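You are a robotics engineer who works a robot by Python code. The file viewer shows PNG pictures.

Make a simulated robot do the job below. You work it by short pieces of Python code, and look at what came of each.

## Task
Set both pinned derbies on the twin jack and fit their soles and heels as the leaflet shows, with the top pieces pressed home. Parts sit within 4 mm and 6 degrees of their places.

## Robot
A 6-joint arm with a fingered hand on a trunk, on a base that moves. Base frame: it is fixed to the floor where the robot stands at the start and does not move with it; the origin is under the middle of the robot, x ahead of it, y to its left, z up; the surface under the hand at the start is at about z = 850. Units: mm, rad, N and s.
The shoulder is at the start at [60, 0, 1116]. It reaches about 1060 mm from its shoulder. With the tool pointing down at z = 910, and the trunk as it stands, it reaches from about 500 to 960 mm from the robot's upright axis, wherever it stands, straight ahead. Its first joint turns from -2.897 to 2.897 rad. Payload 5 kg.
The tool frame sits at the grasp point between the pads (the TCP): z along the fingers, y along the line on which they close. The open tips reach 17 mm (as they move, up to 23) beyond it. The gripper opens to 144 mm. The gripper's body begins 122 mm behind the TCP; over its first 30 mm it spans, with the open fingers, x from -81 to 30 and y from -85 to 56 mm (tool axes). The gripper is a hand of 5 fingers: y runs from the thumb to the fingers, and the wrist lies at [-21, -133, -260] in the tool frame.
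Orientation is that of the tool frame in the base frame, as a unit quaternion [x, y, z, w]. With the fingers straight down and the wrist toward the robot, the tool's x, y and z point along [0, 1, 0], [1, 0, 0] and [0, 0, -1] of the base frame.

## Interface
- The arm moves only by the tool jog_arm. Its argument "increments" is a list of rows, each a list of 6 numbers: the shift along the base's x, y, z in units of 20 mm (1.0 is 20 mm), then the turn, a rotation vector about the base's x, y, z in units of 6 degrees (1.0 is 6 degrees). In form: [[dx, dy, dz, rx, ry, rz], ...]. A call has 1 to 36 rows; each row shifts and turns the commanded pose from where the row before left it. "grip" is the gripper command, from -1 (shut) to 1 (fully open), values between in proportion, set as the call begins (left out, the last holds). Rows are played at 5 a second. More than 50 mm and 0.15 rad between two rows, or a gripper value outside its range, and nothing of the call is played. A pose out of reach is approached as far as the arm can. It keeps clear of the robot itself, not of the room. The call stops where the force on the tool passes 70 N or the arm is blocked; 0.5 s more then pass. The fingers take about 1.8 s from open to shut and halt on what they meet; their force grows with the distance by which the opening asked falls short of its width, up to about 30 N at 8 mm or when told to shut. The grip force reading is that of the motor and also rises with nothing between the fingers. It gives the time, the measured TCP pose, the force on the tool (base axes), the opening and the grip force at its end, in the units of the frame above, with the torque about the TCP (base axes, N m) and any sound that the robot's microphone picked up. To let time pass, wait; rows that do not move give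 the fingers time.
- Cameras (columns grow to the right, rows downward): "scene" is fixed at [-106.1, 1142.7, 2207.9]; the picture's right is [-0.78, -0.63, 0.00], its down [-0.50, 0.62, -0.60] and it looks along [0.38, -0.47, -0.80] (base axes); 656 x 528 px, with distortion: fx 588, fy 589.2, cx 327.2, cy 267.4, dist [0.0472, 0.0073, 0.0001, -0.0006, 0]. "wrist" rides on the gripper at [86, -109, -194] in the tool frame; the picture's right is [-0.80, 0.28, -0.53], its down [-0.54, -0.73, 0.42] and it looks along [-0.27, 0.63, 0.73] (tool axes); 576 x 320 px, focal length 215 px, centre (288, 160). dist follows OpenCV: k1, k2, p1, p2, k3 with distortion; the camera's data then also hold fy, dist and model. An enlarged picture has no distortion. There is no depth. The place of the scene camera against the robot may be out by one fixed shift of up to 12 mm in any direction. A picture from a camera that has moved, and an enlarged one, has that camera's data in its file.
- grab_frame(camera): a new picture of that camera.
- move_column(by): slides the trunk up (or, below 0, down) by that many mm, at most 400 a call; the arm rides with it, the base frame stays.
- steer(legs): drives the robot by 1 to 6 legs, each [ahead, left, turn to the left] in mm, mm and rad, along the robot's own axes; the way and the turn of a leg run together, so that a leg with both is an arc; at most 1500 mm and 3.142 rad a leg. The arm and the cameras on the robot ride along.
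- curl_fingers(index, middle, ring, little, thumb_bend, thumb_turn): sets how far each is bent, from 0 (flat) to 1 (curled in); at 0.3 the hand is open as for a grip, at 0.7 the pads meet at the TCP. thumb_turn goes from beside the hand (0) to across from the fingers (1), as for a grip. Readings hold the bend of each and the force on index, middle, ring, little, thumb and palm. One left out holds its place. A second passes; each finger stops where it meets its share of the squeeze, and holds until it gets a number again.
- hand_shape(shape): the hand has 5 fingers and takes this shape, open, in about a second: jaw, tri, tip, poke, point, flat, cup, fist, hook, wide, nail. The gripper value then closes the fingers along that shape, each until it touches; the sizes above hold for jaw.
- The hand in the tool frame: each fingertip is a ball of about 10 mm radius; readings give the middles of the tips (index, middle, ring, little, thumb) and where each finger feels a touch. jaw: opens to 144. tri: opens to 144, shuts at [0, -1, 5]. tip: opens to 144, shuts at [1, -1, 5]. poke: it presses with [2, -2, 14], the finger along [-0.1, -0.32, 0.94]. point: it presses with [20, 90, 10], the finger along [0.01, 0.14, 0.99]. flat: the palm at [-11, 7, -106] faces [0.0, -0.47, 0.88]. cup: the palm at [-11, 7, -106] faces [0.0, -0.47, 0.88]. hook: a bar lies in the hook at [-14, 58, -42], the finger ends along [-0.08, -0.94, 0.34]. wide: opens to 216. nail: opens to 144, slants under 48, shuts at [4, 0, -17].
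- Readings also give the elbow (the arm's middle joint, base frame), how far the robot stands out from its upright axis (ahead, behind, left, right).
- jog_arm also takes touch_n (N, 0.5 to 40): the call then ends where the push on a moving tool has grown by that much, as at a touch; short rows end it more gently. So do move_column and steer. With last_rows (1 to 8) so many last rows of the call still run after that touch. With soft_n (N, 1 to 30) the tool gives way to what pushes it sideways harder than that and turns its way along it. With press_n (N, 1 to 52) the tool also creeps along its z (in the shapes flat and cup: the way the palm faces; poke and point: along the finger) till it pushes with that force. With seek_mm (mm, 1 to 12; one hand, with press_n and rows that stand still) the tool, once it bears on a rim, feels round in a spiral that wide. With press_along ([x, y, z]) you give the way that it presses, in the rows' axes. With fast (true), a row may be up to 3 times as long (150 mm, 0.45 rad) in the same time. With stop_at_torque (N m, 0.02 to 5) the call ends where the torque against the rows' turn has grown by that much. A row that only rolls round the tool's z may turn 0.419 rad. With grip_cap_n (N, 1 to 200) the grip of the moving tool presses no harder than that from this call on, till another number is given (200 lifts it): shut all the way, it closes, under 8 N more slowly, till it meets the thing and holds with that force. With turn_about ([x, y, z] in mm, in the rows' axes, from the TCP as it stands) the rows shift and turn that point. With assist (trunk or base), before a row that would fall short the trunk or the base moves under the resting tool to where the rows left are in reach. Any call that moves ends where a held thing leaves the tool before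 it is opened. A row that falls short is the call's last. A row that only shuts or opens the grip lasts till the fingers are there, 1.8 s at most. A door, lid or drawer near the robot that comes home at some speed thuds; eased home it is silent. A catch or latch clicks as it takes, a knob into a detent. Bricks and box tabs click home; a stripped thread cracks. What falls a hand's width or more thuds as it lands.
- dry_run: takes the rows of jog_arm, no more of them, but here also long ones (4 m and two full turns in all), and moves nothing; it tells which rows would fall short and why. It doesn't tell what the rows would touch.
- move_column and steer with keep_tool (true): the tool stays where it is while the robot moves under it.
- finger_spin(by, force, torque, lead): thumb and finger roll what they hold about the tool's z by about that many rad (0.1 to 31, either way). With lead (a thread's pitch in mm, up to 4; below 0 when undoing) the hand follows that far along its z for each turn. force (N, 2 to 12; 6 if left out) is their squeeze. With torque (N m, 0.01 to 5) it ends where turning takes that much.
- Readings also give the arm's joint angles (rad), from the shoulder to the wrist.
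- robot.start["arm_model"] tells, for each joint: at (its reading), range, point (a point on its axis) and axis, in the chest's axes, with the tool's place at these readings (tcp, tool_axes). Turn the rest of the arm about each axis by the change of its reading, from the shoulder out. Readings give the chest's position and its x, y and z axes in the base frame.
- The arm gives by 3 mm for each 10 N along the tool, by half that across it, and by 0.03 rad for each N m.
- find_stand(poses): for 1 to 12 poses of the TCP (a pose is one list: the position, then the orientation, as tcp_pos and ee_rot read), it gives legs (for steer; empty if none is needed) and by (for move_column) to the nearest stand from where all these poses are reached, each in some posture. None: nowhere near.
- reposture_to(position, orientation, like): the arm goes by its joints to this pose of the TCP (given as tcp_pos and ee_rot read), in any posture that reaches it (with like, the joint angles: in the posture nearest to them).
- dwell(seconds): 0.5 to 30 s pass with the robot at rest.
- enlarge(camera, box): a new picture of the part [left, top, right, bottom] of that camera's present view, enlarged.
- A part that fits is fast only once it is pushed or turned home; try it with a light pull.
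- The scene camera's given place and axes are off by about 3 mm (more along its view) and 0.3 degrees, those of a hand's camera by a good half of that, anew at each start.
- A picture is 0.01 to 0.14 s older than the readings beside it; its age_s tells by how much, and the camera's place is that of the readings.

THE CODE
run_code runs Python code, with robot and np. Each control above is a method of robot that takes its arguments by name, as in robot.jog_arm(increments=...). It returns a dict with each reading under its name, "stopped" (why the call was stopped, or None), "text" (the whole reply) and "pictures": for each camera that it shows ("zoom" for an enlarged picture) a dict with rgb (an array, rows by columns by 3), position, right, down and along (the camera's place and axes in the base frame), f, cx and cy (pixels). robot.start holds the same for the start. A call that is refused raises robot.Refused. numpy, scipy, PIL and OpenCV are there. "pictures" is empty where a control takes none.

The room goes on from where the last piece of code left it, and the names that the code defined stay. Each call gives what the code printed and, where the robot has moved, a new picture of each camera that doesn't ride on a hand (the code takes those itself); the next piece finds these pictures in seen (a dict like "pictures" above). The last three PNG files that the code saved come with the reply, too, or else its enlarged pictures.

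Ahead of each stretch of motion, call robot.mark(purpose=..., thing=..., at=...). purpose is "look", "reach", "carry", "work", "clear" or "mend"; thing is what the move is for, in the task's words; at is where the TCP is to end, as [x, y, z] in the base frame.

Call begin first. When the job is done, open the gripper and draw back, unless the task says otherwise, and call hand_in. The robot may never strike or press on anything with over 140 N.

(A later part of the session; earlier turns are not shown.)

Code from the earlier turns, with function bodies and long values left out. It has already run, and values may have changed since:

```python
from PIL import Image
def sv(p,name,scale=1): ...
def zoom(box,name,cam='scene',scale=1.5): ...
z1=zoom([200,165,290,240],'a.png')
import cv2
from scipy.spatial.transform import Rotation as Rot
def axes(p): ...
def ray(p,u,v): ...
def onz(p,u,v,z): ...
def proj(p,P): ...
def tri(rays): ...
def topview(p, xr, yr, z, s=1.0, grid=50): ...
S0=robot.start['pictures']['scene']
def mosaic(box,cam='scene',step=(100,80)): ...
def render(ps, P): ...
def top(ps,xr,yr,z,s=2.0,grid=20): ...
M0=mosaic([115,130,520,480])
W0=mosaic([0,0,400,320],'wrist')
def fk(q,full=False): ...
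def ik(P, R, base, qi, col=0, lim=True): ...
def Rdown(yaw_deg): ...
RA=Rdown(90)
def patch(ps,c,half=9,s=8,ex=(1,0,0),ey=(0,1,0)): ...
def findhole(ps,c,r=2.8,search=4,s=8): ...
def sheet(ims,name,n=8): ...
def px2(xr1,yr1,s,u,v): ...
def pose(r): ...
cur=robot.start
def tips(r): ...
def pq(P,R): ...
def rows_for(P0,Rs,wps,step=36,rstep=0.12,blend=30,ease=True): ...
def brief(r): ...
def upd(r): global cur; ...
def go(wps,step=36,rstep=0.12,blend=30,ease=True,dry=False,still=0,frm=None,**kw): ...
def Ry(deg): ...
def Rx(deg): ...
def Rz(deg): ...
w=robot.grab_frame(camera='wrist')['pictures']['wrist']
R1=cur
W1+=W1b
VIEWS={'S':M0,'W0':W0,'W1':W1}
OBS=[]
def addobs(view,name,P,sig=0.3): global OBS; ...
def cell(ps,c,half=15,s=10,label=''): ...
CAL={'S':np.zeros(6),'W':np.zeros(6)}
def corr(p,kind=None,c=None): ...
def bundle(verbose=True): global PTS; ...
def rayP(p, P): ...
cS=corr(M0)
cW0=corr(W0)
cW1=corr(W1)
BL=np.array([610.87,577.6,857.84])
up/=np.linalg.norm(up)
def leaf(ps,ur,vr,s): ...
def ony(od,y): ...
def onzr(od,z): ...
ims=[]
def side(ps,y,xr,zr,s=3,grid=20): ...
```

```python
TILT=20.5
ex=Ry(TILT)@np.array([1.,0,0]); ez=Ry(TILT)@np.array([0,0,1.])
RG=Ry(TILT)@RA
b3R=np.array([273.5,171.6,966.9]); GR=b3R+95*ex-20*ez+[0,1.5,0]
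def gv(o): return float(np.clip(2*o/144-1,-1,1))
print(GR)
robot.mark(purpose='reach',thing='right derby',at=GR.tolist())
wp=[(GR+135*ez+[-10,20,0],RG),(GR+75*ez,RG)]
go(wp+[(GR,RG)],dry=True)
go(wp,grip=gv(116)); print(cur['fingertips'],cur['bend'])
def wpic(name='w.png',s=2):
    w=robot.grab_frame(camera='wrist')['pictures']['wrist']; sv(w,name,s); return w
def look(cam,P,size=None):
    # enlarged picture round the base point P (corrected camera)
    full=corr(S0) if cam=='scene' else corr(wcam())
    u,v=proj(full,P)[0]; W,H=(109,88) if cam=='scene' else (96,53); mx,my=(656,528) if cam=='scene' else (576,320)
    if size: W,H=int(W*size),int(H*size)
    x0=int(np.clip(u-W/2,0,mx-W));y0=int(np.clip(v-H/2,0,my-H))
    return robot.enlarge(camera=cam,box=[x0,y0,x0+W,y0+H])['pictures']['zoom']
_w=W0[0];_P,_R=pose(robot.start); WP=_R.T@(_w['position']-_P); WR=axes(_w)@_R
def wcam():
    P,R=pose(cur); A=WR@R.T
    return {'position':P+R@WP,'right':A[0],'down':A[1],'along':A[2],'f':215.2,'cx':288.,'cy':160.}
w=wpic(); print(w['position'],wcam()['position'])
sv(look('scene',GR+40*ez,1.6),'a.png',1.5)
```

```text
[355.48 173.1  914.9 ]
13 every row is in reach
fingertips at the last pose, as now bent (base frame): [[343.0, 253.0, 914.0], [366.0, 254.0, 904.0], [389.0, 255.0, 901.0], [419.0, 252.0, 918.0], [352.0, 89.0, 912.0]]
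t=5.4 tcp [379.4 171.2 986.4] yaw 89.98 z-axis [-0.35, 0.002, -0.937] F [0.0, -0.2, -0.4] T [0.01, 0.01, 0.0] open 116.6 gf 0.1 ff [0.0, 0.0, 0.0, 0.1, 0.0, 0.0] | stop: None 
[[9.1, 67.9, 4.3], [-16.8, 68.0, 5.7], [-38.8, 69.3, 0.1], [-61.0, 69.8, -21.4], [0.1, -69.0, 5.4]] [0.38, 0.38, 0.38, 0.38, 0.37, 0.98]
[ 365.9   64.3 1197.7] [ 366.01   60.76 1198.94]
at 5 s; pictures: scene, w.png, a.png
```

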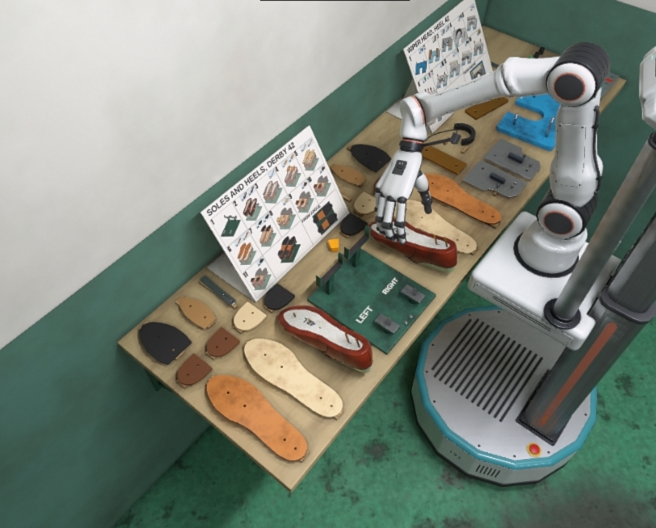

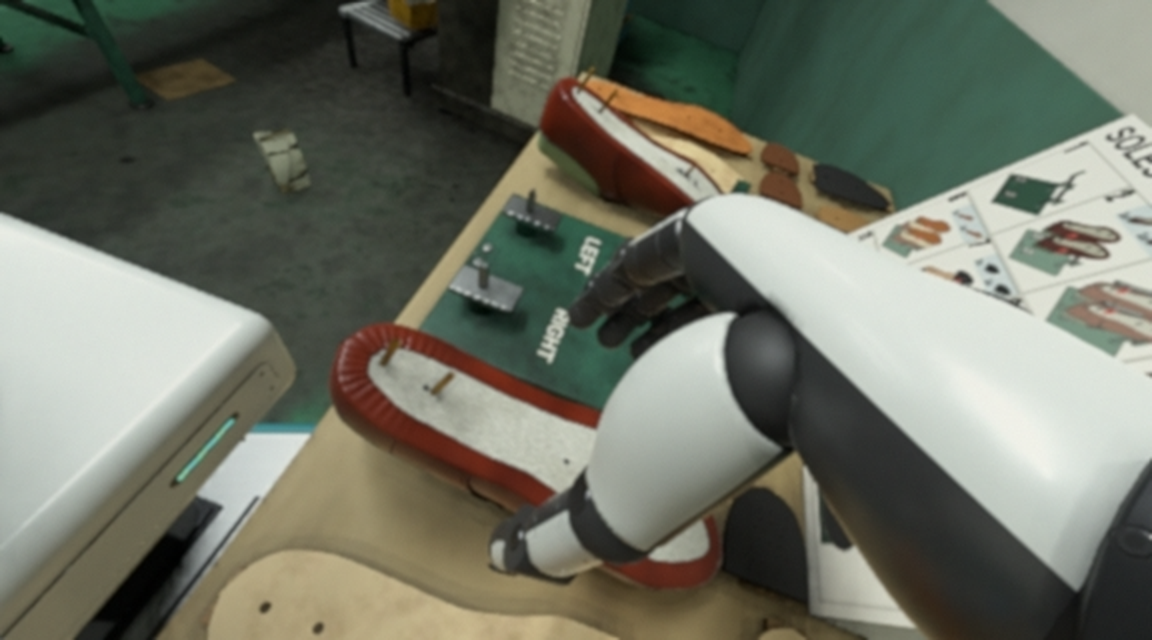

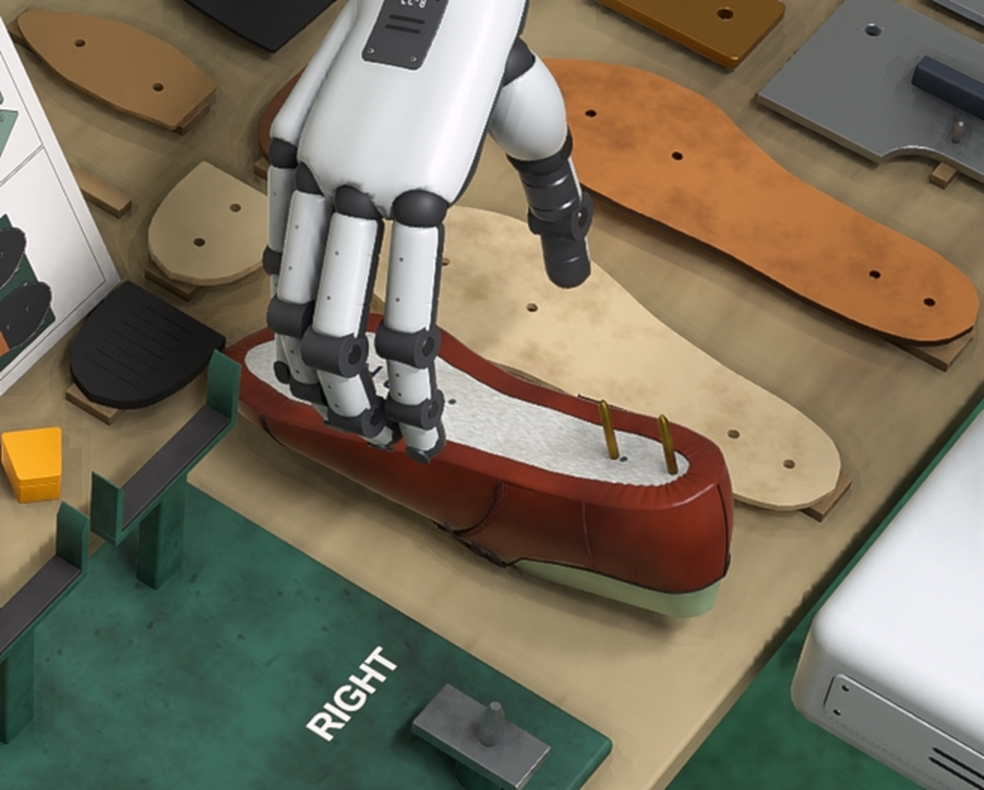

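```python
def camtool(w,r):
    P,R=pose(r); return R.T@(w['position']-P), Rot.from_matrix((axes(w)@R)@WR.T).as_rotvec()*1000
def fkw(r):
    T=fk(np.array(r['joint angles'])); C=np.array(r['chest axes']).T
    return np.array(r['chest position'])+C@T[:3,3], C@T[:3,:3]
for ww,r in [(W0[0],robot.start),(W1[0],R1),(w,cur)]:
    P,R=pose(r); Pf,Rf=fkw(r)
    print(camtool(ww,r),'fk-tcp in tool',R.T@(Pf-P),r['chest position'],r['robot x, y, heading'])
print(cur['text'])
R2=cur
W2=mosaic([100,20,460,320],'wrist'); VIEWS['W2']=W2; cW2=corr(W2)
names=['jLtip','jRtip','rivL','rivR','pL1','pR0','pR1','pR3','sL_t2','sL_t3','b1L0','b2L0']
def cellv(ps,c,half=8,s=12,label=''):
    # patch square to the line of sight
    p=ps[0] if isinstance(ps,list) else ps
    d=np.array(c,float)-p['position']; d/=np.linalg.norm(d); upv=np.array([0,0,1.])-d*d[2]; upv/=np.linalg.norm(upv); lf=np.cross(upv,d)
    im,P=patch(ps,c,half,s,upv,lf); ov=im.copy(); n=im.shape[0]
    for k in range(-(half//2)*2,half+1,2):
        q=int((half+k)*s); col=(0,255,255) if k else (255,0,255)
        if k==0: cv2.line(ov,(q,0),(q,n),col,1); cv2.line(ov,(0,q),(n,q),col,1)
    im=cv2.addWeighted(im,0.6,ov,0.4,0); cv2.putText(im,label,(3,14),0,0.45,(255,255,0),1); return im,P
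EST={}
for k in ['t2','t3','b2','b3','d0','d1']:
    P=PTS['sL_'+k].copy();P[1]=171.5;EST['sR_'+k]=P
for k in (2,3): EST[f'midR{k}']=PTS[f'midL{k}']*[1,0,1]+[0,50.7,0]
names+=list(EST); CELLS={}
ims=[]
for n in names:
    im,P=cellv(cW2,PTS.get(n,EST.get(n)),8,12,n); ims.append(im); CELLS[n]=P
sheet(ims,'a.png',7)
```

```text
(array([  87.04, -110.02, -194.6 ]), array([0., 0., 0.])) fk-tcp in tool [ 0.41 -1.19 -1.3 ] [1.3, 2.1, 1116.1] [-0.4, 3.1, 0.002]
(array([  86.21, -108.28, -195.37]), array([-0.62, -1.87, -0.41])) fk-tcp in tool [ 0.11 -0.43 -1.68] [1.1, 2.2, 1116.1] [-0.4, 3.1, 0.002]
(array([  86.71, -106.49, -193.39]), array([ 1.41,  2.33, -2.33])) fk-tcp in tool [0.61 1.57 0.1 ] [1.7, 1.8, 1116.1] [-0.4, 3.1, 0.002]
clock: 5.4
tcp_pos: [379.4, 171.2, 986.4]
ee_rot: [0.0, 0.984, 0.001, -0.178]
wrist_force: [0.0, -0.2, -0.4]
torque: [0.01, 0.01, 0.0]
opening: 116.6
grasp_force: 0.1
shape: jaw
bend: [0.38, 0.38, 0.38, 0.38, 0.37, 0.98]
finger forces: [0.0, 0.0, 0.0, 0.1, 0.0, 0.0]
fingertips: [[9.1, 67.9, 4.3], [-16.8, 68.0, 5.7], [-38.8, 69.3, 0.1], [-61.0, 69.8, -21.4], [0.1, -69.0, 5.4]]
joint angles: [-0.089, 0.157, 0.0, 2.122, 0.288, 1.487, -2.164]
elbow: [153.0, 7.7, 1459.3]
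joints allow a turn about the tool's z of: [5.061, -0.698]
trunk travel left (down, up): [-525.0, 65.0]
robot x, y, heading: [-0.4, 3.1, 0.002]
stands out: [560.0, 319.0, 319.0, 319.0]
chest position: [1.7, 1.8, 1116.1]
chest axes: [[1.0, 0.0, -0.0007], [0.0, 1.0, -0.0007], [0.0007, 0.0007, 1.0]]
at 5 s; pictures: a.png
```

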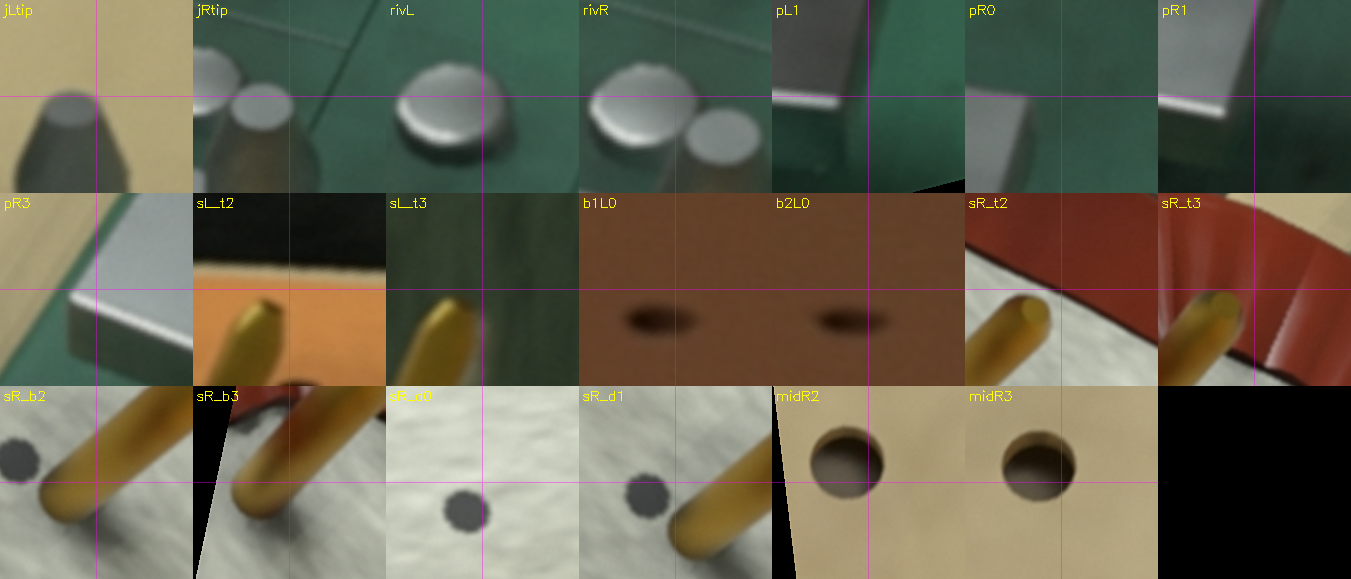

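```python
def addc(view,cams,name,P,sig=0.3):
    c=cams[0] if isinstance(cams,list) else cams; n=VIEWS[view][0]
    addobs(view,name,n['position']+axes(n).T@(axes(c)@(np.array(P,float)-c['position'])),sig)
pk={'jLtip':(71,109),'jRtip':(68,107),'rivL':(67,105),'rivR':(64,105),'pL1':(68,101),'pR0':(63,96),'pR1':(68,112),'pR3':(69,104),'sL_t2':(73,113),'sL_t3':(70,112),'b1L0':(81,127),'b2L0':(80,128),'sR_t2':(69,118),'sR_t3':(68,112),'sR_b2':(68,109),'sR_b3':(67,104),'sR_d0':(81,125),'sR_d1':(68,110),'midR2':(75,77),'midR3':(74,80)}
for n,(u,v) in pk.items(): addc('W2',cW2,n,CELLS[n][v,u],0.3)
for k,(u,v) in {'t2':(115,101),'t3':(116,103),'b2':(116,99),'b3':(118,99),'d0':(111,101),'d1':(114,101)}.items():
    P=PTS['sL_'+k].copy();P[1]=173; addc('S',cS,'sR_'+k,P-[(v-100)/10,(u-100)/10,0],0.3)
bundle()
```

```text
S [ 2.27  7.71  1.78  3.37  1.32 -2.66] [1.86 2.7  3.83 1.6  1.39 1.72]
W [ 3.48 -0.19 -2.78 -0.4  -1.43  1.59] [1.   1.25 1.28 1.43 1.41 1.42]
views [[ 0.09 -0.05 -0.02 -0.14 -0.29 -0.09]
 [-0.18  0.1   0.03  0.46  0.69 -0.01]
 [ 0.09 -0.05 -0.03 -0.29 -0.3   0.13]]
rms 0.30541984931841093 []
b1L0 [590.5  713.35 869.04]
b1L1 [590.46 746.53 869.37]
b2L0 [590.64 813.61 869.22]
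b2L1 [590.53 847.01 869.34]
crL0 [590.38 612.61 869.06]
crL1 [590.41 645.74 869.03]
crR0 [589.56  82.1  870.02]
crR1 [589.71 115.02 869.86]
crad_a [479.52 475.57 989.48]
crad_b [479.54 378.87 988.98]
crad_c [480.   355.52 988.15]
fillL0 [736.3  702.2  869.94]
fillL1 [680.09 702.2  869.33]
fillR0 [735.76  33.67 869.86]
fillR1 [679.58  33.66 869.42]
halfL0 [728.99 820.5  870.86]
halfL1 [672.8  820.51 869.32]
jLtip [276.69 427.7  923.68]
jRtip [276.76 307.26 923.65]
midL0 [475.47 687.12 875.51]
midL1 [419.29 687.11 877.77]
midL2 [292.67 687.18 867.46]
midL3 [259.54 687.18 868.04]
midR1 [418.67  49.31 878.1 ]
midR2 [292.54  48.31 866.97]
midR3 [259.44  48.34 867.68]
outL0 [475.5  820.65 876.73]
outL1 [419.38 820.62 878.82]
outL2 [292.8  820.52 868.66]
outL3 [259.65 820.48 869.34]
pL0 [310.52 442.12 895.53]
pL1 [310.25 413.27 896.52]
pL2 [251.23 442.12 895.46]
pL3 [251.12 412.98 896.11]
pR0 [310.18 321.8  896.38]
pR1 [310.25 292.9  896.57]
pR2 [251.18 321.42 895.05]
pR3 [251.03 292.88 896.31]
rivL [251.6  379.64 869.66]
rivR [251.48 355.56 869.8 ]
sL_b0 [478.83 564.32 901.73]
sL_b1 [426.66 564.23 923.61]
sL_b2 [304.07 563.82 956.95]
sL_b3 [273.19 563.74 968.87]
sL_d0 [394.79 564.12 930.96]
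sL_d1 [299.06 563.85 958.59]
sL_t0 [483.42 564.25 915.76]
sL_t1 [431.47 564.02 937.03]
sL_t2 [316.15 563.53 989.11]
sL_t3 [ 285.34  563.46 1001.02]
sR_b2 [304.07 169.74 956.76]
sR_b3 [273.17 169.72 968.85]
sR_d0 [394.76 169.86 930.34]
sR_d1 [299.02 169.72 958.08]
sR_t2 [316.17 169.4  988.42]
sR_t3 [ 285.32  169.5  1000.41]
at 5 s; pictures: none, as the robot has not moved
```

```python
import copy
keep=(copy.deepcopy(CAL),dict(VIEWS),list(OBS))
for v,r in [('W0',robot.start),('W1',R1),('W2',R2)]:
    p=VIEWS[v][0]; P,R=pose(r); d=P+R@np.array([86.4,-108.6,-194])-p['position']; print(v,d)
    q=dict(p); q['position']=p['position']+d; VIEWS[v]=[q]
    OBS=[(a,b,c+d if a==v else c,s) for a,b,c,s in OBS]
bundle(False); print(PTS['crL0'],PTS['jLtip']-PTS['jRtip'],PTS['jRtip'],PTS['sR_b3'])
CAL,VIEWS,OBS=keep; bundle(False)
# fingertips in the wrist picture
ims=[]
for c in (None,np.array([1.95,1.08,0.35,-0.69,0.37,1.29]),np.zeros(6)):
    cw=corr(W2,'W',c); cp=cw[0]
    Rr=pose(cur)[1]; Pt=W2[0]['position']-Rr@np.array([86.2,-108.6,-193.8])
    for i in (0,1,4):
        t=Pt+Rr@np.array(cur['fingertips'][i]); im,_=cellv(cw,t,20,6,str(i)); cv2.circle(im,(120,120),60,(0,255,0),1); ims.append(im)
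sheet(ims,'a.png',3)
```

```text
W0 [ 1.42 -0.65 -0.6 ]
W1 [-0.37 -0.06 -1.37]
W2 [ 0.5  -2.11  0.46]
S [ 4.57  9.06 -0.72  3.21 -0.45 -2.91] [1.81 2.68 3.68 1.58 1.37 1.69]
W [ 3.35  1.35 -0.35  1.73 -1.21  1.26] [0.92 1.19 1.15 1.41 1.38 1.39]
views [[ 0.01 -0.03 -0.   -0.14 -0.03  0.06]
 [-0.02  0.05 -0.02  0.23  0.06 -0.09]
 [ 0.02 -0.01  0.03 -0.05 -0.06  0.05]]
rms 0.26662625110749355 []
[591.96 610.99 864.26] [  0.08 120.57  -0.07] [277.44 305.75 919.68] [273.69 167.97 965.06]
S [ 2.27  7.71  1.78  3.37  1.32 -2.66] [1.86 2.7  3.83 1.61 1.39 1.72]
W [ 3.48 -0.19 -2.78 -0.4  -1.43  1.59] [1.   1.25 1.28 1.43 1.41 1.42]
views [[ 0.09 -0.05 -0.02 -0.14 -0.29 -0.09]
 [-0.18  0.1   0.03  0.46  0.69 -0.01]
 [ 0.09 -0.05 -0.03 -0.29 -0.3   0.13]]
rms 0.3054219834141272 []
at 5 s; pictures: a.png
```

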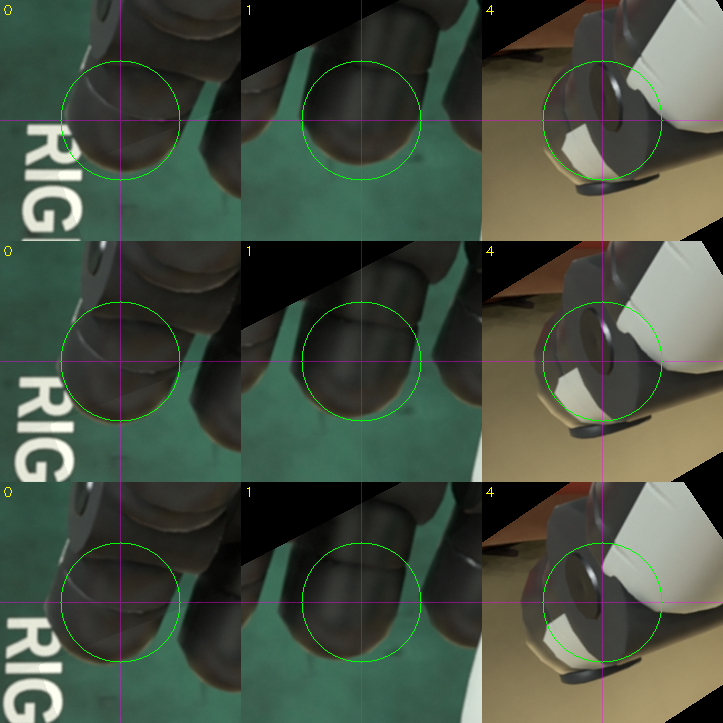

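```python
GR=np.array([355.3,171.0,915.0])
go([(GR,RG)],step=25)
upd(robot.jog_arm(increments=[[0]*6],grip=-1)); print(cur['text'])
wpic(); sv(look('scene',GR+10*ez,1.6),'a.png',1.5)
```

```text
t=6.8 tcp [355.9 170.6 912.5] yaw 90.02 z-axis [-0.356, -0.002, -0.935] F [0.3, -0.3, 0.2] T [0.02, -0.03, 0.01] open 116.6 gf 0.0 ff [0.0, 0.1, 0.0, 0.1, 0.1, 0.0] | stop: None 
t=9.5 tcp [355.8 170.6 912.5] yaw 90.11 z-axis [-0.356, -0.0, -0.934] F [-0.6, 0.3, 0.8] T [-0.09, 0.01, 0.14] open 61.2 gf 30.0 ff [15.4, 9.6, 3.1, 0.0, 27.6, 0.0] | stop: None 
clock: 9.5
tcp_pos: [355.8, 170.6, 912.5]
ee_rot: [-0.001, 0.983, 0.0, -0.181]
wrist_force: [-0.6, 0.3, 0.8]
mean force: [0.01, 0.46, 0.09]
torque: [-0.09, 0.01, 0.14]
opening: 61.2
grasp_force: 30.0
shape: jaw
bend: [0.53, 0.52, 0.51, 0.49, 0.54, 1.0]
finger forces: [15.4, 9.6, 3.1, 0.0, 27.6, 0.0]
fingertips: [[7.5, 39.6, 4.7], [-15.9, 42.6, 6.8], [-39.1, 45.4, 0.1], [-60.0, 52.1, -16.8], [-0.1, -41.5, 4.4]]
touch: [[8.3, 33.5, 3.7], [-17.2, 36.4, 5.6], [-40.8, 38.1, -1.2], -, [-0.3, -33.6, 3.9]]
joint angles: [-0.093, 0.251, 0.0, 2.227, 0.408, 1.306, -2.241]
elbow: [186.2, 13.0, 1450.3]
joints allow a turn about the tool's z of: [1.047, -0.873]
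trunk travel left (down, up): [-525.0, 65.0]
robot x, y, heading: [-0.4, 3.1, 0.002]
stands out: [538.0, 319.0, 319.0, 319.0]
chest position: [1.6, 1.9, 1116.0]
chest axes: [[1.0, 0.0, -0.0007], [0.0, 1.0, -0.0007], [0.0007, 0.0007, 1.0]]
at 10 s; pictures: scene, w.png, a.png
```

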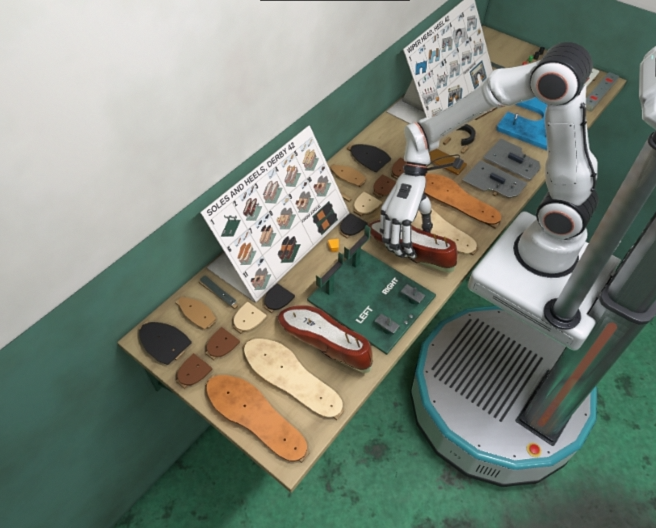

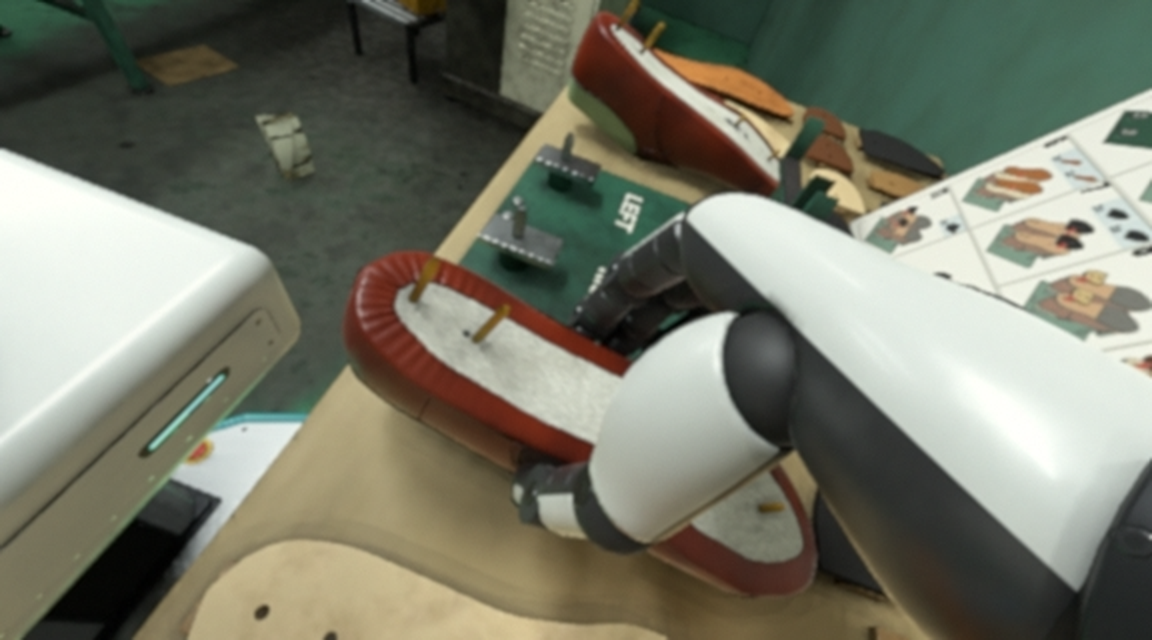

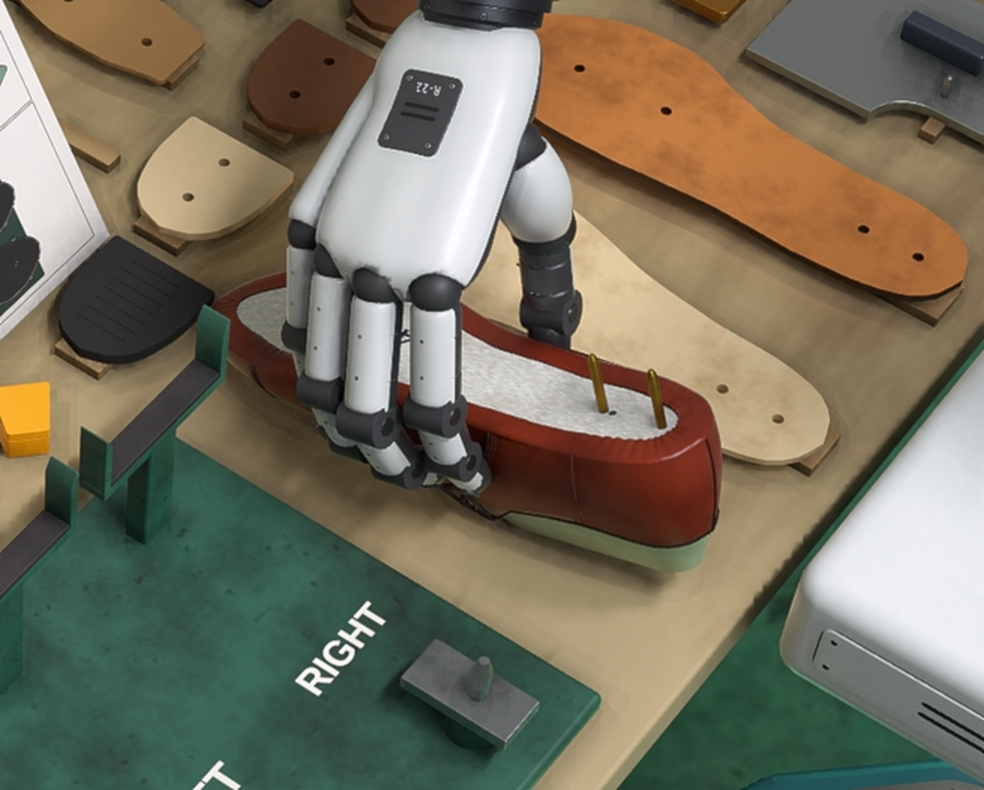

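```python
robot.mark(purpose='carry',thing='right derby',at=[340,308.5,957])
go([((354,172,950),Ry(15)@RA),((345,190,1018),RA),((340.3,295,1022),RA),((340.3,308.5,1004),RA)],step=26,rstep=0.08,blend=25,still=2)
print(cur['text'])
wpic(); sv(look('scene',(340,308,970),1.7),'a.png',1.5)
```

```text
t=12.5 tcp [ 340.5  309.4 1005.4] yaw 90.12 z-axis [-0.008, -0.002, -1.0] F [0.8, -0.5, -7.5] T [0.03, 0.12, -0.01] open 60.3 gf 30.6 ff [14.4, 8.9, 3.6, 0.0, 27.3, 0.1] | stop: None 
clock: 12.5
tcp_pos: [340.5, 309.4, 1005.4]
ee_rot: [-0.001, 1.0, -0.001, -0.004]
wrist_force: [0.8, -0.5, -7.5]
mean force: [-0.03, 0.5, -8.76]
torque: [0.03, 0.12, -0.01]
opening: 60.3
grasp_force: 30.6
shape: jaw
bend: [0.53, 0.52, 0.51, 0.5, 0.55, 1.0]
finger forces: [14.4, 8.9, 3.6, 0.0, 27.3, 0.1]
fingertips: [[7.5, 39.6, 4.7], [-15.8, 41.8, 6.2], [-39.2, 44.9, -0.4], [-59.6, 50.3, -17.1], [-0.1, -41.5, 4.4]]
touch: [[8.0, 32.7, 4.2], [-16.7, 34.7, 4.2], [-41.1, 38.0, -0.4], -, [0.6, -33.8, 3.9]]
joint angles: [-0.524, -0.134, 0.0, 2.32, 0.583, 0.923, -1.841]
elbow: [52.1, -5.7, 1471.6]
joints allow a turn about the tool's z of: [0.524, -1.222]
trunk travel left (down, up): [-525.0, 65.0]
robot x, y, heading: [-0.4, 3.1, 0.002]
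stands out: [429.0, 319.0, 401.0, 319.0]
chest position: [1.4, 2.4, 1116.0]
chest axes: [[1.0, 0.0, -0.0005], [0.0, 1.0, -0.0012], [0.0005, 0.0012, 1.0]]
at 12 s; pictures: scene, w.png, a.png
```

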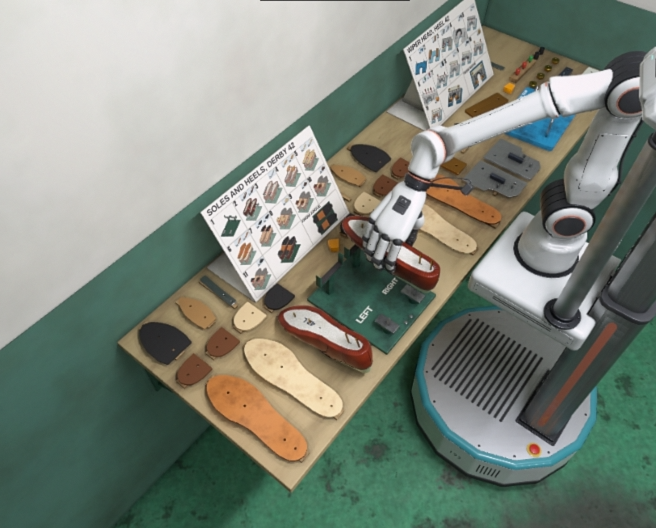

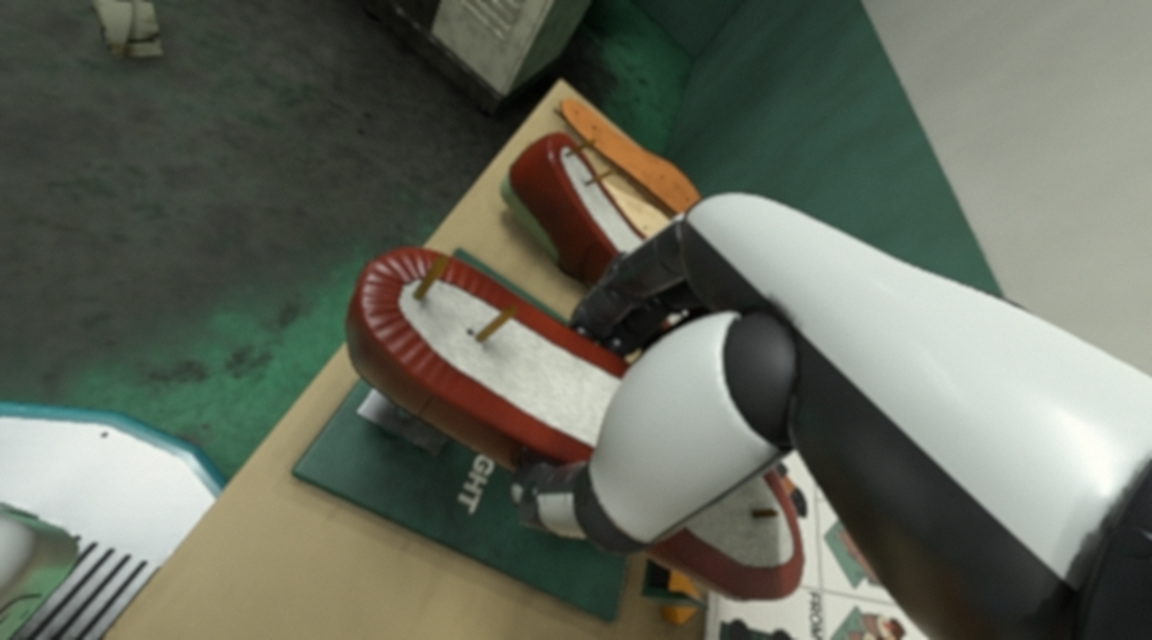

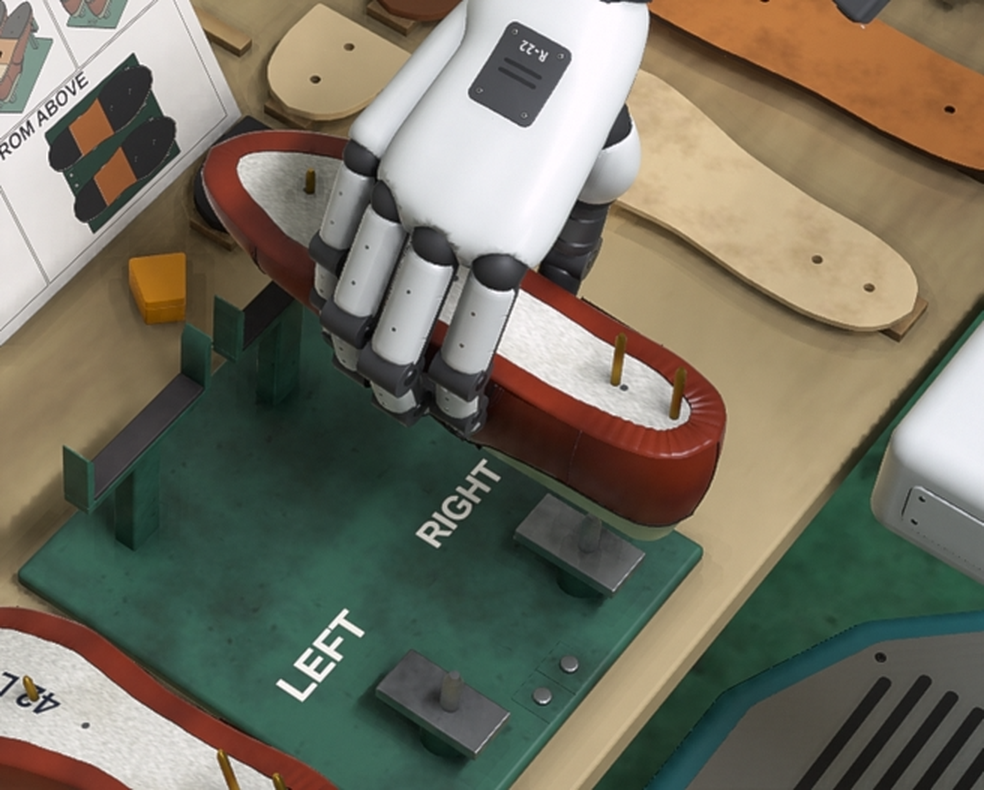

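```python
SH={k:Ry(-TILT)@(PTS['sL_'+k]-PTS['sL_b3']) for k in ['t0','b0','t1','b1','t2','b2','t3','b3','d0','d1']}
for k in SH: print(k,SH[k])
NV=[2]
RD={'W0':robot.start,'W1':R1,'W2':R2}
def shots(cam,pts):
    # few sharp pictures that cover the points
    out=[]
    for P in pts:
        ok=False
        for p in out:
            u,v=proj(corr(p),P)[0];H,W=p['rgb'].shape[:2]; m=45 if cam=='scene' else 70
            if m<u<W-m and m<v<H-m: ok=True
        if not ok: out.append(look(cam,P))
    return out
def snap(pts,half=8,s=12,name='a.png',cams=('scene','wrist'),n=8):
    global SN
    NV[0]+=1; SN={'id':NV[0],'cells':{},'raw':{},'cor':{}}
    ims=[]
    for cam in cams:
        raw=shots(cam,list(pts.values())); c=corr(raw); SN['raw'][cam]=raw; SN['cor'][cam]=c
        for k,P in pts.items():
            im,G=cellv(c,P,half,s,k+' '+cam[0]); SN['cells'][cam[0],k]=G; ims.append(im)
    SN['r']=cur; SN['n']=len(pts) if len(pts)<=n else n; SN['size']=ims[0].shape[0]
    sheet(ims,name,SN['n'])
def pickray(c,k,u,v):
    z=SN['size']; G=SN['cells'][c,k][int(v)%z,int(u)%z]; o=SN['cor']['scene' if c=='s' else 'wrist'][0]['position']
    d=G-o; return o,d/np.linalg.norm(d)
def pick2(k,s,w):
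    P,e=tri([pickray('s',k,*s),pickray('w',k,*w)]); print(k,P,e); return P
o=np.array([245.5,308,1028.])
pts={k:o+SH[k] for k in ['t3','b3','t2','d1','t0','b0']}; pts['pR1']=PTS['pR1'];pts['pR3']=PTS['pR3']
snap(pts)
```

```text
t0 [215.52   0.5   23.87]
b0 [216.14   0.58   9.12]
t1 [159.41   0.28  25.6 ]
b1 [159.6    0.49  11.35]
t2 [33.15 -0.21 34.  ]
b2 [33.1   0.07 -0.36]
t3 [ 0.13 -0.28 34.37]
b3 [0. 0. 0.]
d0 [127.18   0.38   7.08]
d1 [27.84  0.11 -0.57]
at 12 s; pictures: a.png
```

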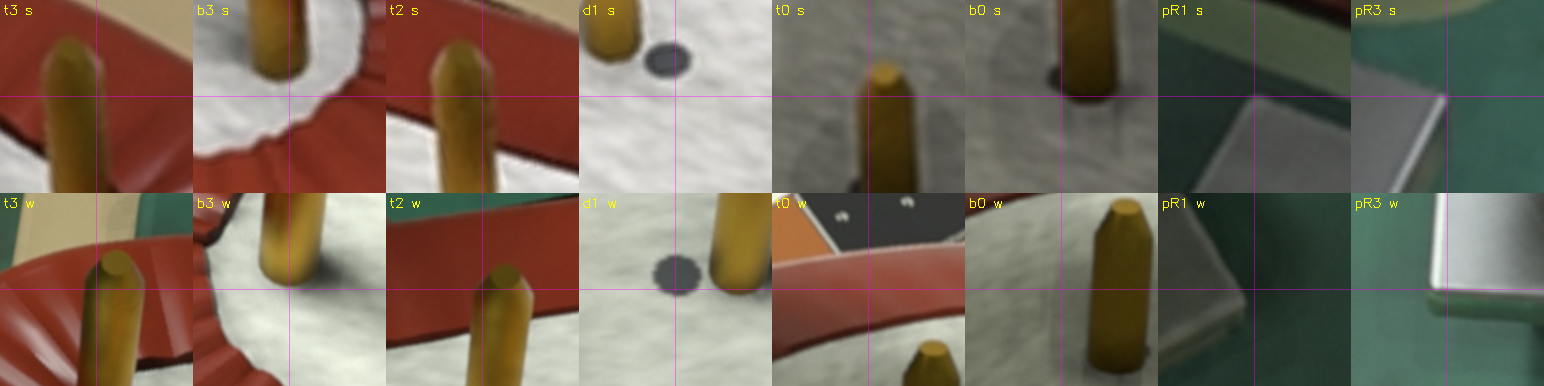

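```python
def keepview(picks,prefix=''):
    # add this snap to the calibration set
    i=SN['id']; vs,vw=f'S{i}',f'W{i}'
    VIEWS[vw]=SN['raw']['wrist']; RD[vw]=SN['r']
    for k,(s,w) in picks.items():
        nm=k if k in PTS else f'{i}_{k}'
        if s is not None and k not in PTS:
            o,d=pickray('s',k,*s); addc('S',SN['cor']['scene'],nm,o+d*1500,0.3)
        if w is not None:
            o,d=pickray('w',k,*w); addc(vw,SN['cor']['wrist'],nm,o+d*300,0.3)
def fitpose(model,meas):
    A=np.array([model[k] for k in meas]);B=np.array([meas[k] for k in meas])
    R,_=Rot.align_vectors(B-B.mean(0),A-A.mean(0)); t=B.mean(0)-R.apply(A.mean(0))
    print('fit t',t,'rot deg',R.as_rotvec(degrees=True),'res',np.linalg.norm(R.apply(A)+t-B,axis=1)); return t,R
pk={'t3':((70,50),(115,263)),'b3':((279,60),(289,262)),'t2':((459,52),(504,277)),'d1':((668,60),(677,275)),'t0':((884,74),(933,349)),'b0':((1090,85),(1117,357))}
m={k:pick2(k,*v) for k,v in pk.items()}
t,Rr=fitpose(SH,m)
pk['pR1']=((1255,96),(1246,300));pk['pR3']=((1444,97),(1433,289))
pick2('pR1',*pk['pR1']);pick2('pR3',*pk['pR3']);print(PTS['pR1'],PTS['pR3'])
keepview(pk)
print('hole',t+Rr.apply([31.5,0,-83]),'peg',PTS['jRtip'])
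```

```text
t3 [ 247.67  307.28 1066.89] [0.45, 0.45]
b3 [ 245.94  307.97 1032.53] [0.44, 0.44]
t2 [ 280.76  306.55 1065.02] [0.55, 0.55]
d1 [ 273.82  307.4  1030.98] [0.45, 0.45]
t0 [ 462.93  302.83 1047.09] [0.69, 0.69]
b0 [ 462.13  303.11 1032.16] [0.57, 0.57]
fit t [ 246.12  307.97 1032.6 ] rot deg [ 0.64  2.51 -1.43] res [0.07 0.19 0.1  0.19 0.53 0.27]
pR1 [309.76 292.61 896.19] [0.51, 0.51]
pR3 [250.52 292.98 896.43] [0.69, 0.69]
[310.25 292.9  896.57] [251.03 292.88 896.31]
hole [273.95 308.16 948.3 ] peg [276.76 307.26 923.65]
at 12 s; pictures: none, as the robot has not moved
```

```python
def corrected(point,rot,target):
    # TCP pose that turns the held thing by rot about point and brings point to target
    P,R=pose(cur); return np.array(target)+rot.apply(P-point), rot.as_matrix()@R
hole=t+Rr.apply([31.5,0,-83])
P1,Rn=corrected(hole,Rr.inv(),[276.9,307.3,929.])
print(P1)
go([(P1,Rn)],step=10,rstep=0.03)
go([(P1-[0,0,38],Rn)],step=4,ease=False,touch_n=7,still=0)
print(cur['text'])
sv(look('scene',(340,308,950),1.7),'a.png',1.5)
```

```text
[340.82 310.82 988.93]
t=13.5 tcp [342.4 311.8 988.2] yaw 91.47 z-axis [0.042, -0.013, -0.999] F [-0.2, -0.2, -7.6] T [0.01, 0.1, 0.0] open 60.1 gf 30.2 ff [14.3, 8.9, 3.8, 0.0, 27.3, 0.1] | stop: None 
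t=16.0 tcp [339.4 309.7 960.6] yaw 91.47 z-axis [0.042, -0.013, -0.999] F [-1.0, 0.2, -5.4] T [-0.02, 0.07, 0.02] open 59.9 gf 30.0 ff [14.8, 9.1, 4.0, 0.5, 28.4, 0.0] | stop: stopped in row 10: the force on the tool changed by as much as was asked; the commanded pose now lies on the row's line, as far along as the tool got 
clock: 16.0
tcp_pos: [339.4, 309.7, 960.6]
ee_rot: [-0.013, 1.0, -0.007, 0.021]
wrist_force: [-1.0, 0.2, -5.4]
torque: [-0.02, 0.07, 0.02]
opening: 59.9
grasp_force: 30.0
shape: jaw
bend: [0.54, 0.52, 0.51, 0.5, 0.55, 1.0]
finger forces: [14.8, 9.1, 4.0, 0.5, 28.4, 0.0]
fingertips: [[7.5, 39.6, 4.7], [-15.8, 41.8, 6.2], [-39.2, 44.9, -0.4], [-59.6, 50.3, -17.1], [0.2, -42.3, 4.4]]
touch: [[8.5, 32.8, 3.7], [-16.9, 34.7, 5.6], [-40.8, 37.5, -1.2], [-60.3, 42.3, -19.8], [-1.3, -34.8, 3.8]]
joint angles: [-0.552, -0.075, 0.0, 2.384, 0.721, 0.778, -1.96]
elbow: [73.2, 10.2, 1472.4]
joints allow a turn about the tool's z of: [0.524, -1.396]
trunk travel left (down, up): [-525.0, 65.0]
robot x, y, heading: [-0.4, 3.1, 0.002]
stands out: [421.0, 319.0, 403.0, 319.0]
chest position: [1.3, 2.4, 1115.9]
chest axes: [[1.0, 0.0, -0.0004], [0.0, 1.0, -0.0012], [0.0004, 0.0012, 1.0]]
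stopped in row 10: the force on the tool changed by as much as was asked; the commanded pose now lies on the row's line, as far along as the tool got
at 16 s; pictures: scene, a.png
```

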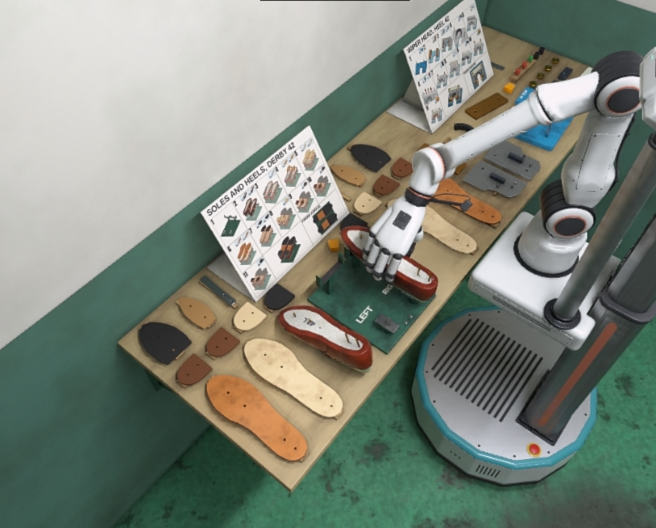

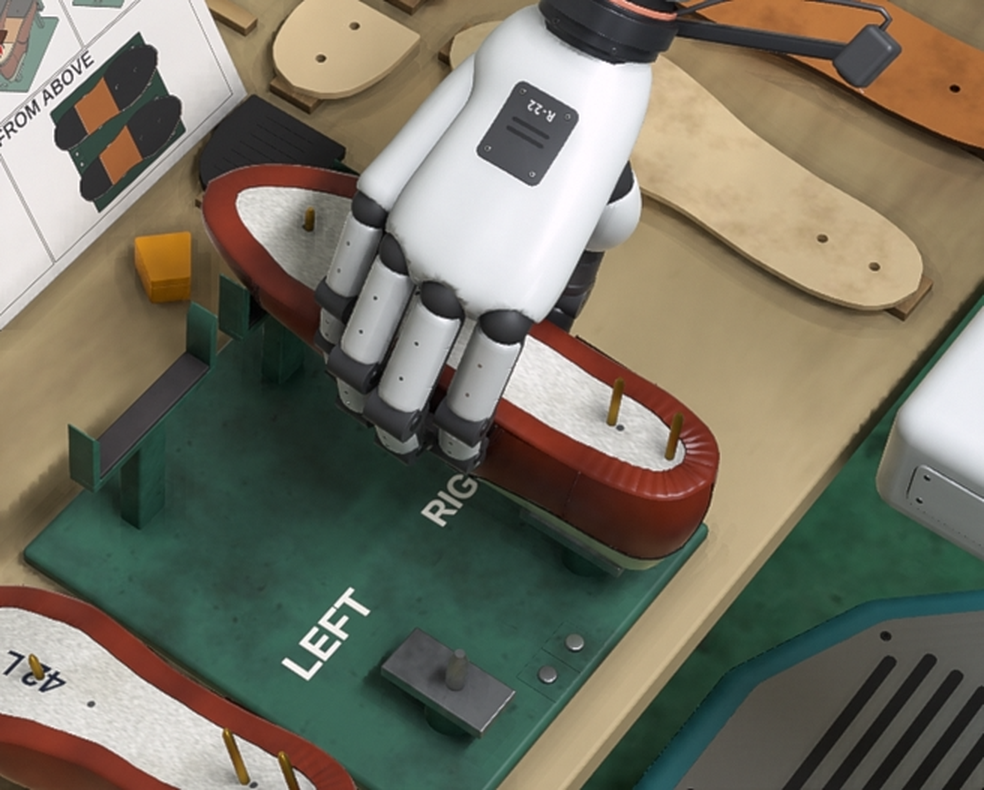

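```python
o=np.array([245.5,307.5,984.])
pts={k:o+SH[k] for k in ['t3','b3','t2','d1','t0','b0']}
snap(pts)
sv(look('scene',(277,308,905),0.7),'b.png',1.5)
```

```text
at 16 s; pictures: a.png, b.png
```

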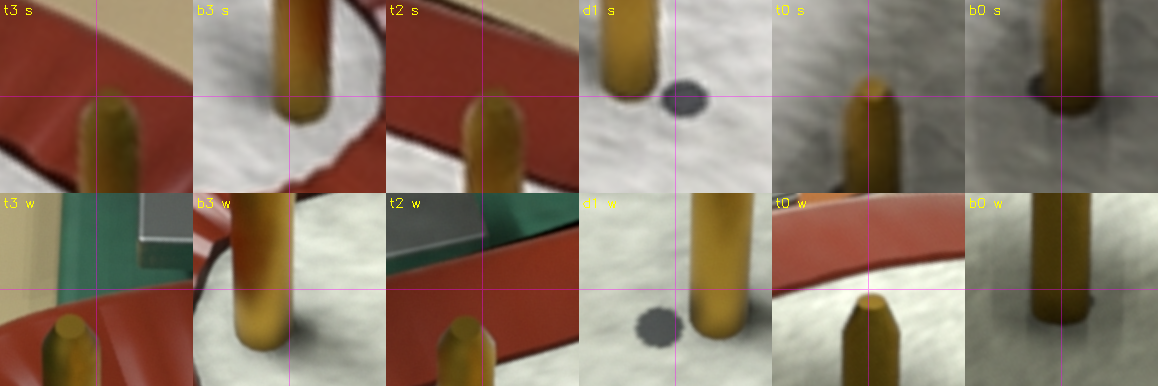

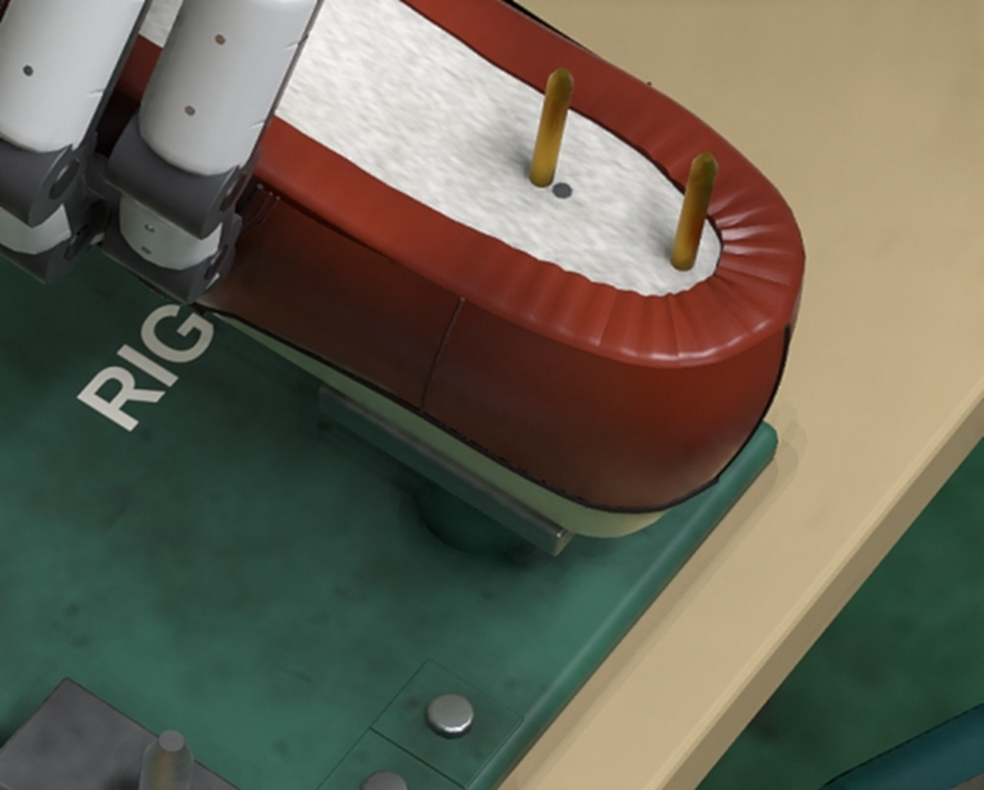

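```python
pk={'t3':((109,100),(70,326)),'b3':((301,104),(263,328)),'t2':((494,100),(466,327)),'d1':((685,98),(659,327)),'t0':((873,87),(871,302)),'b0':((1072,98),(1060,310))}
m={k:pick2(k,*v) for k,v in pk.items()}
t,Rr=fitpose(SH,m); keepview(pk)
def mv(d,n=None,step=4,**kw):
    d=np.array(d,float); n=n or max(1,int(np.ceil(np.linalg.norm(d)/step)))
    still=kw.pop('still',0)
    return upd(robot.jog_arm(increments=[[float(x) for x in d/n/20]+[0,0,0]]*n+[[0]*6]*still,**kw))
mv([0,0,-4],step=2,still=2); print(cur.get('mean force'))
```

```text
t3 [ 244.33  305.37 1015.95] [0.84, 0.84]
b3 [244.23 305.69 981.02] [0.88, 0.88]
t2 [ 277.52  305.71 1015.7 ] [0.75, 0.75]
d1 [272.34 305.88 981.13] [0.83, 0.83]
t0 [ 460.86  307.18 1007.44] [0.6, 0.6]
b0 [460.8  307.41 992.11] [0.44, 0.44]
fit t [244.7  305.68 981.38] rot deg [-0.01 -0.5   0.28] res [0.29 0.6  0.08 0.22 0.92 0.28]
t=16.9 tcp [339.5 309.7 960.3] yaw 91.47 z-axis [0.046, -0.013, -0.999] F [-1.8, 1.9, 0.6] T [-0.02, 0.01, 0.05] open 60.0 gf 30.1 ff [15.0, 9.3, 4.1, 0.6, 28.2, 0.0] | stop: None 
[-1.14, 1.37, 0.53]
at 17 s; pictures: scene
```

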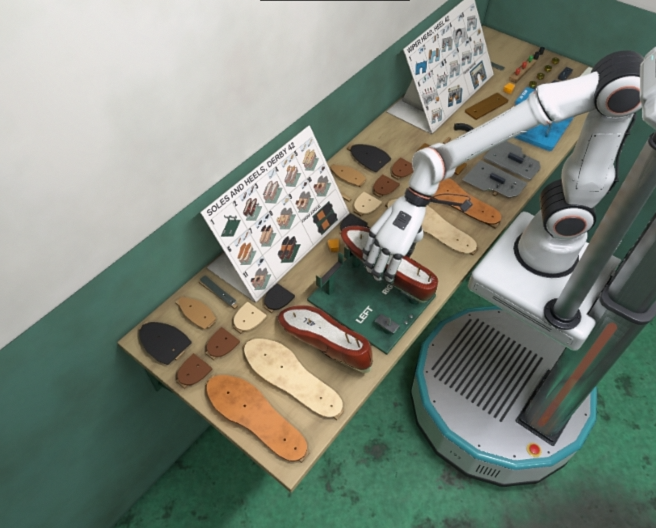

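```python
robot.mark(purpose='clear',thing='right derby',at=[342,312,1035])
upd(robot.jog_arm(increments=[[0]*6],grip=gv(112)))
b3L=np.array([273.4,563.6,967.5]); GL=b3L+98*ex-21*ez+[0,-1,0]
robot.mark(purpose='reach',thing='left derby',at=GL.tolist())
go([((341,311,1040),RA),((372,520,1035),RG),(GL+100*ez+[0,-5,0],RG),(GL+65*ez,RG)],grip=gv(116),blend=25)
w=wpic(); sv(look('scene',(340,330,970),1.7),'b.png',1.5)
pts={k:PTS[k] for k in ['sL_t3','sL_b3','sL_t2','sL_d1','sL_d0','midL3','midL2','outL3']}
snap(pts)
```

```text
t=19.6 tcp [339.6 309.7 960. ] yaw 91.25 z-axis [0.048, -0.009, -0.999] F [1.4, 0.2, 0.5] T [0.03, 0.0, 0.02] open 114.5 gf 0.1 ff [0.1, 0.0, 0.0, 0.0, 0.0, 0.0] | stop: None 
t=22.6 tcp [381.4 563.5 970.6] yaw 90.29 z-axis [-0.362, -0.007, -0.932] F [0.0, -0.1, 0.2] T [-0.05, 0.0, 0.0] open 117.4 gf 0.0 ff [0.1, 0.0, 0.1, 0.1, 0.1, 0.1] | stop: None
at 23 s; pictures: scene, w.png, b.png, a.png
```

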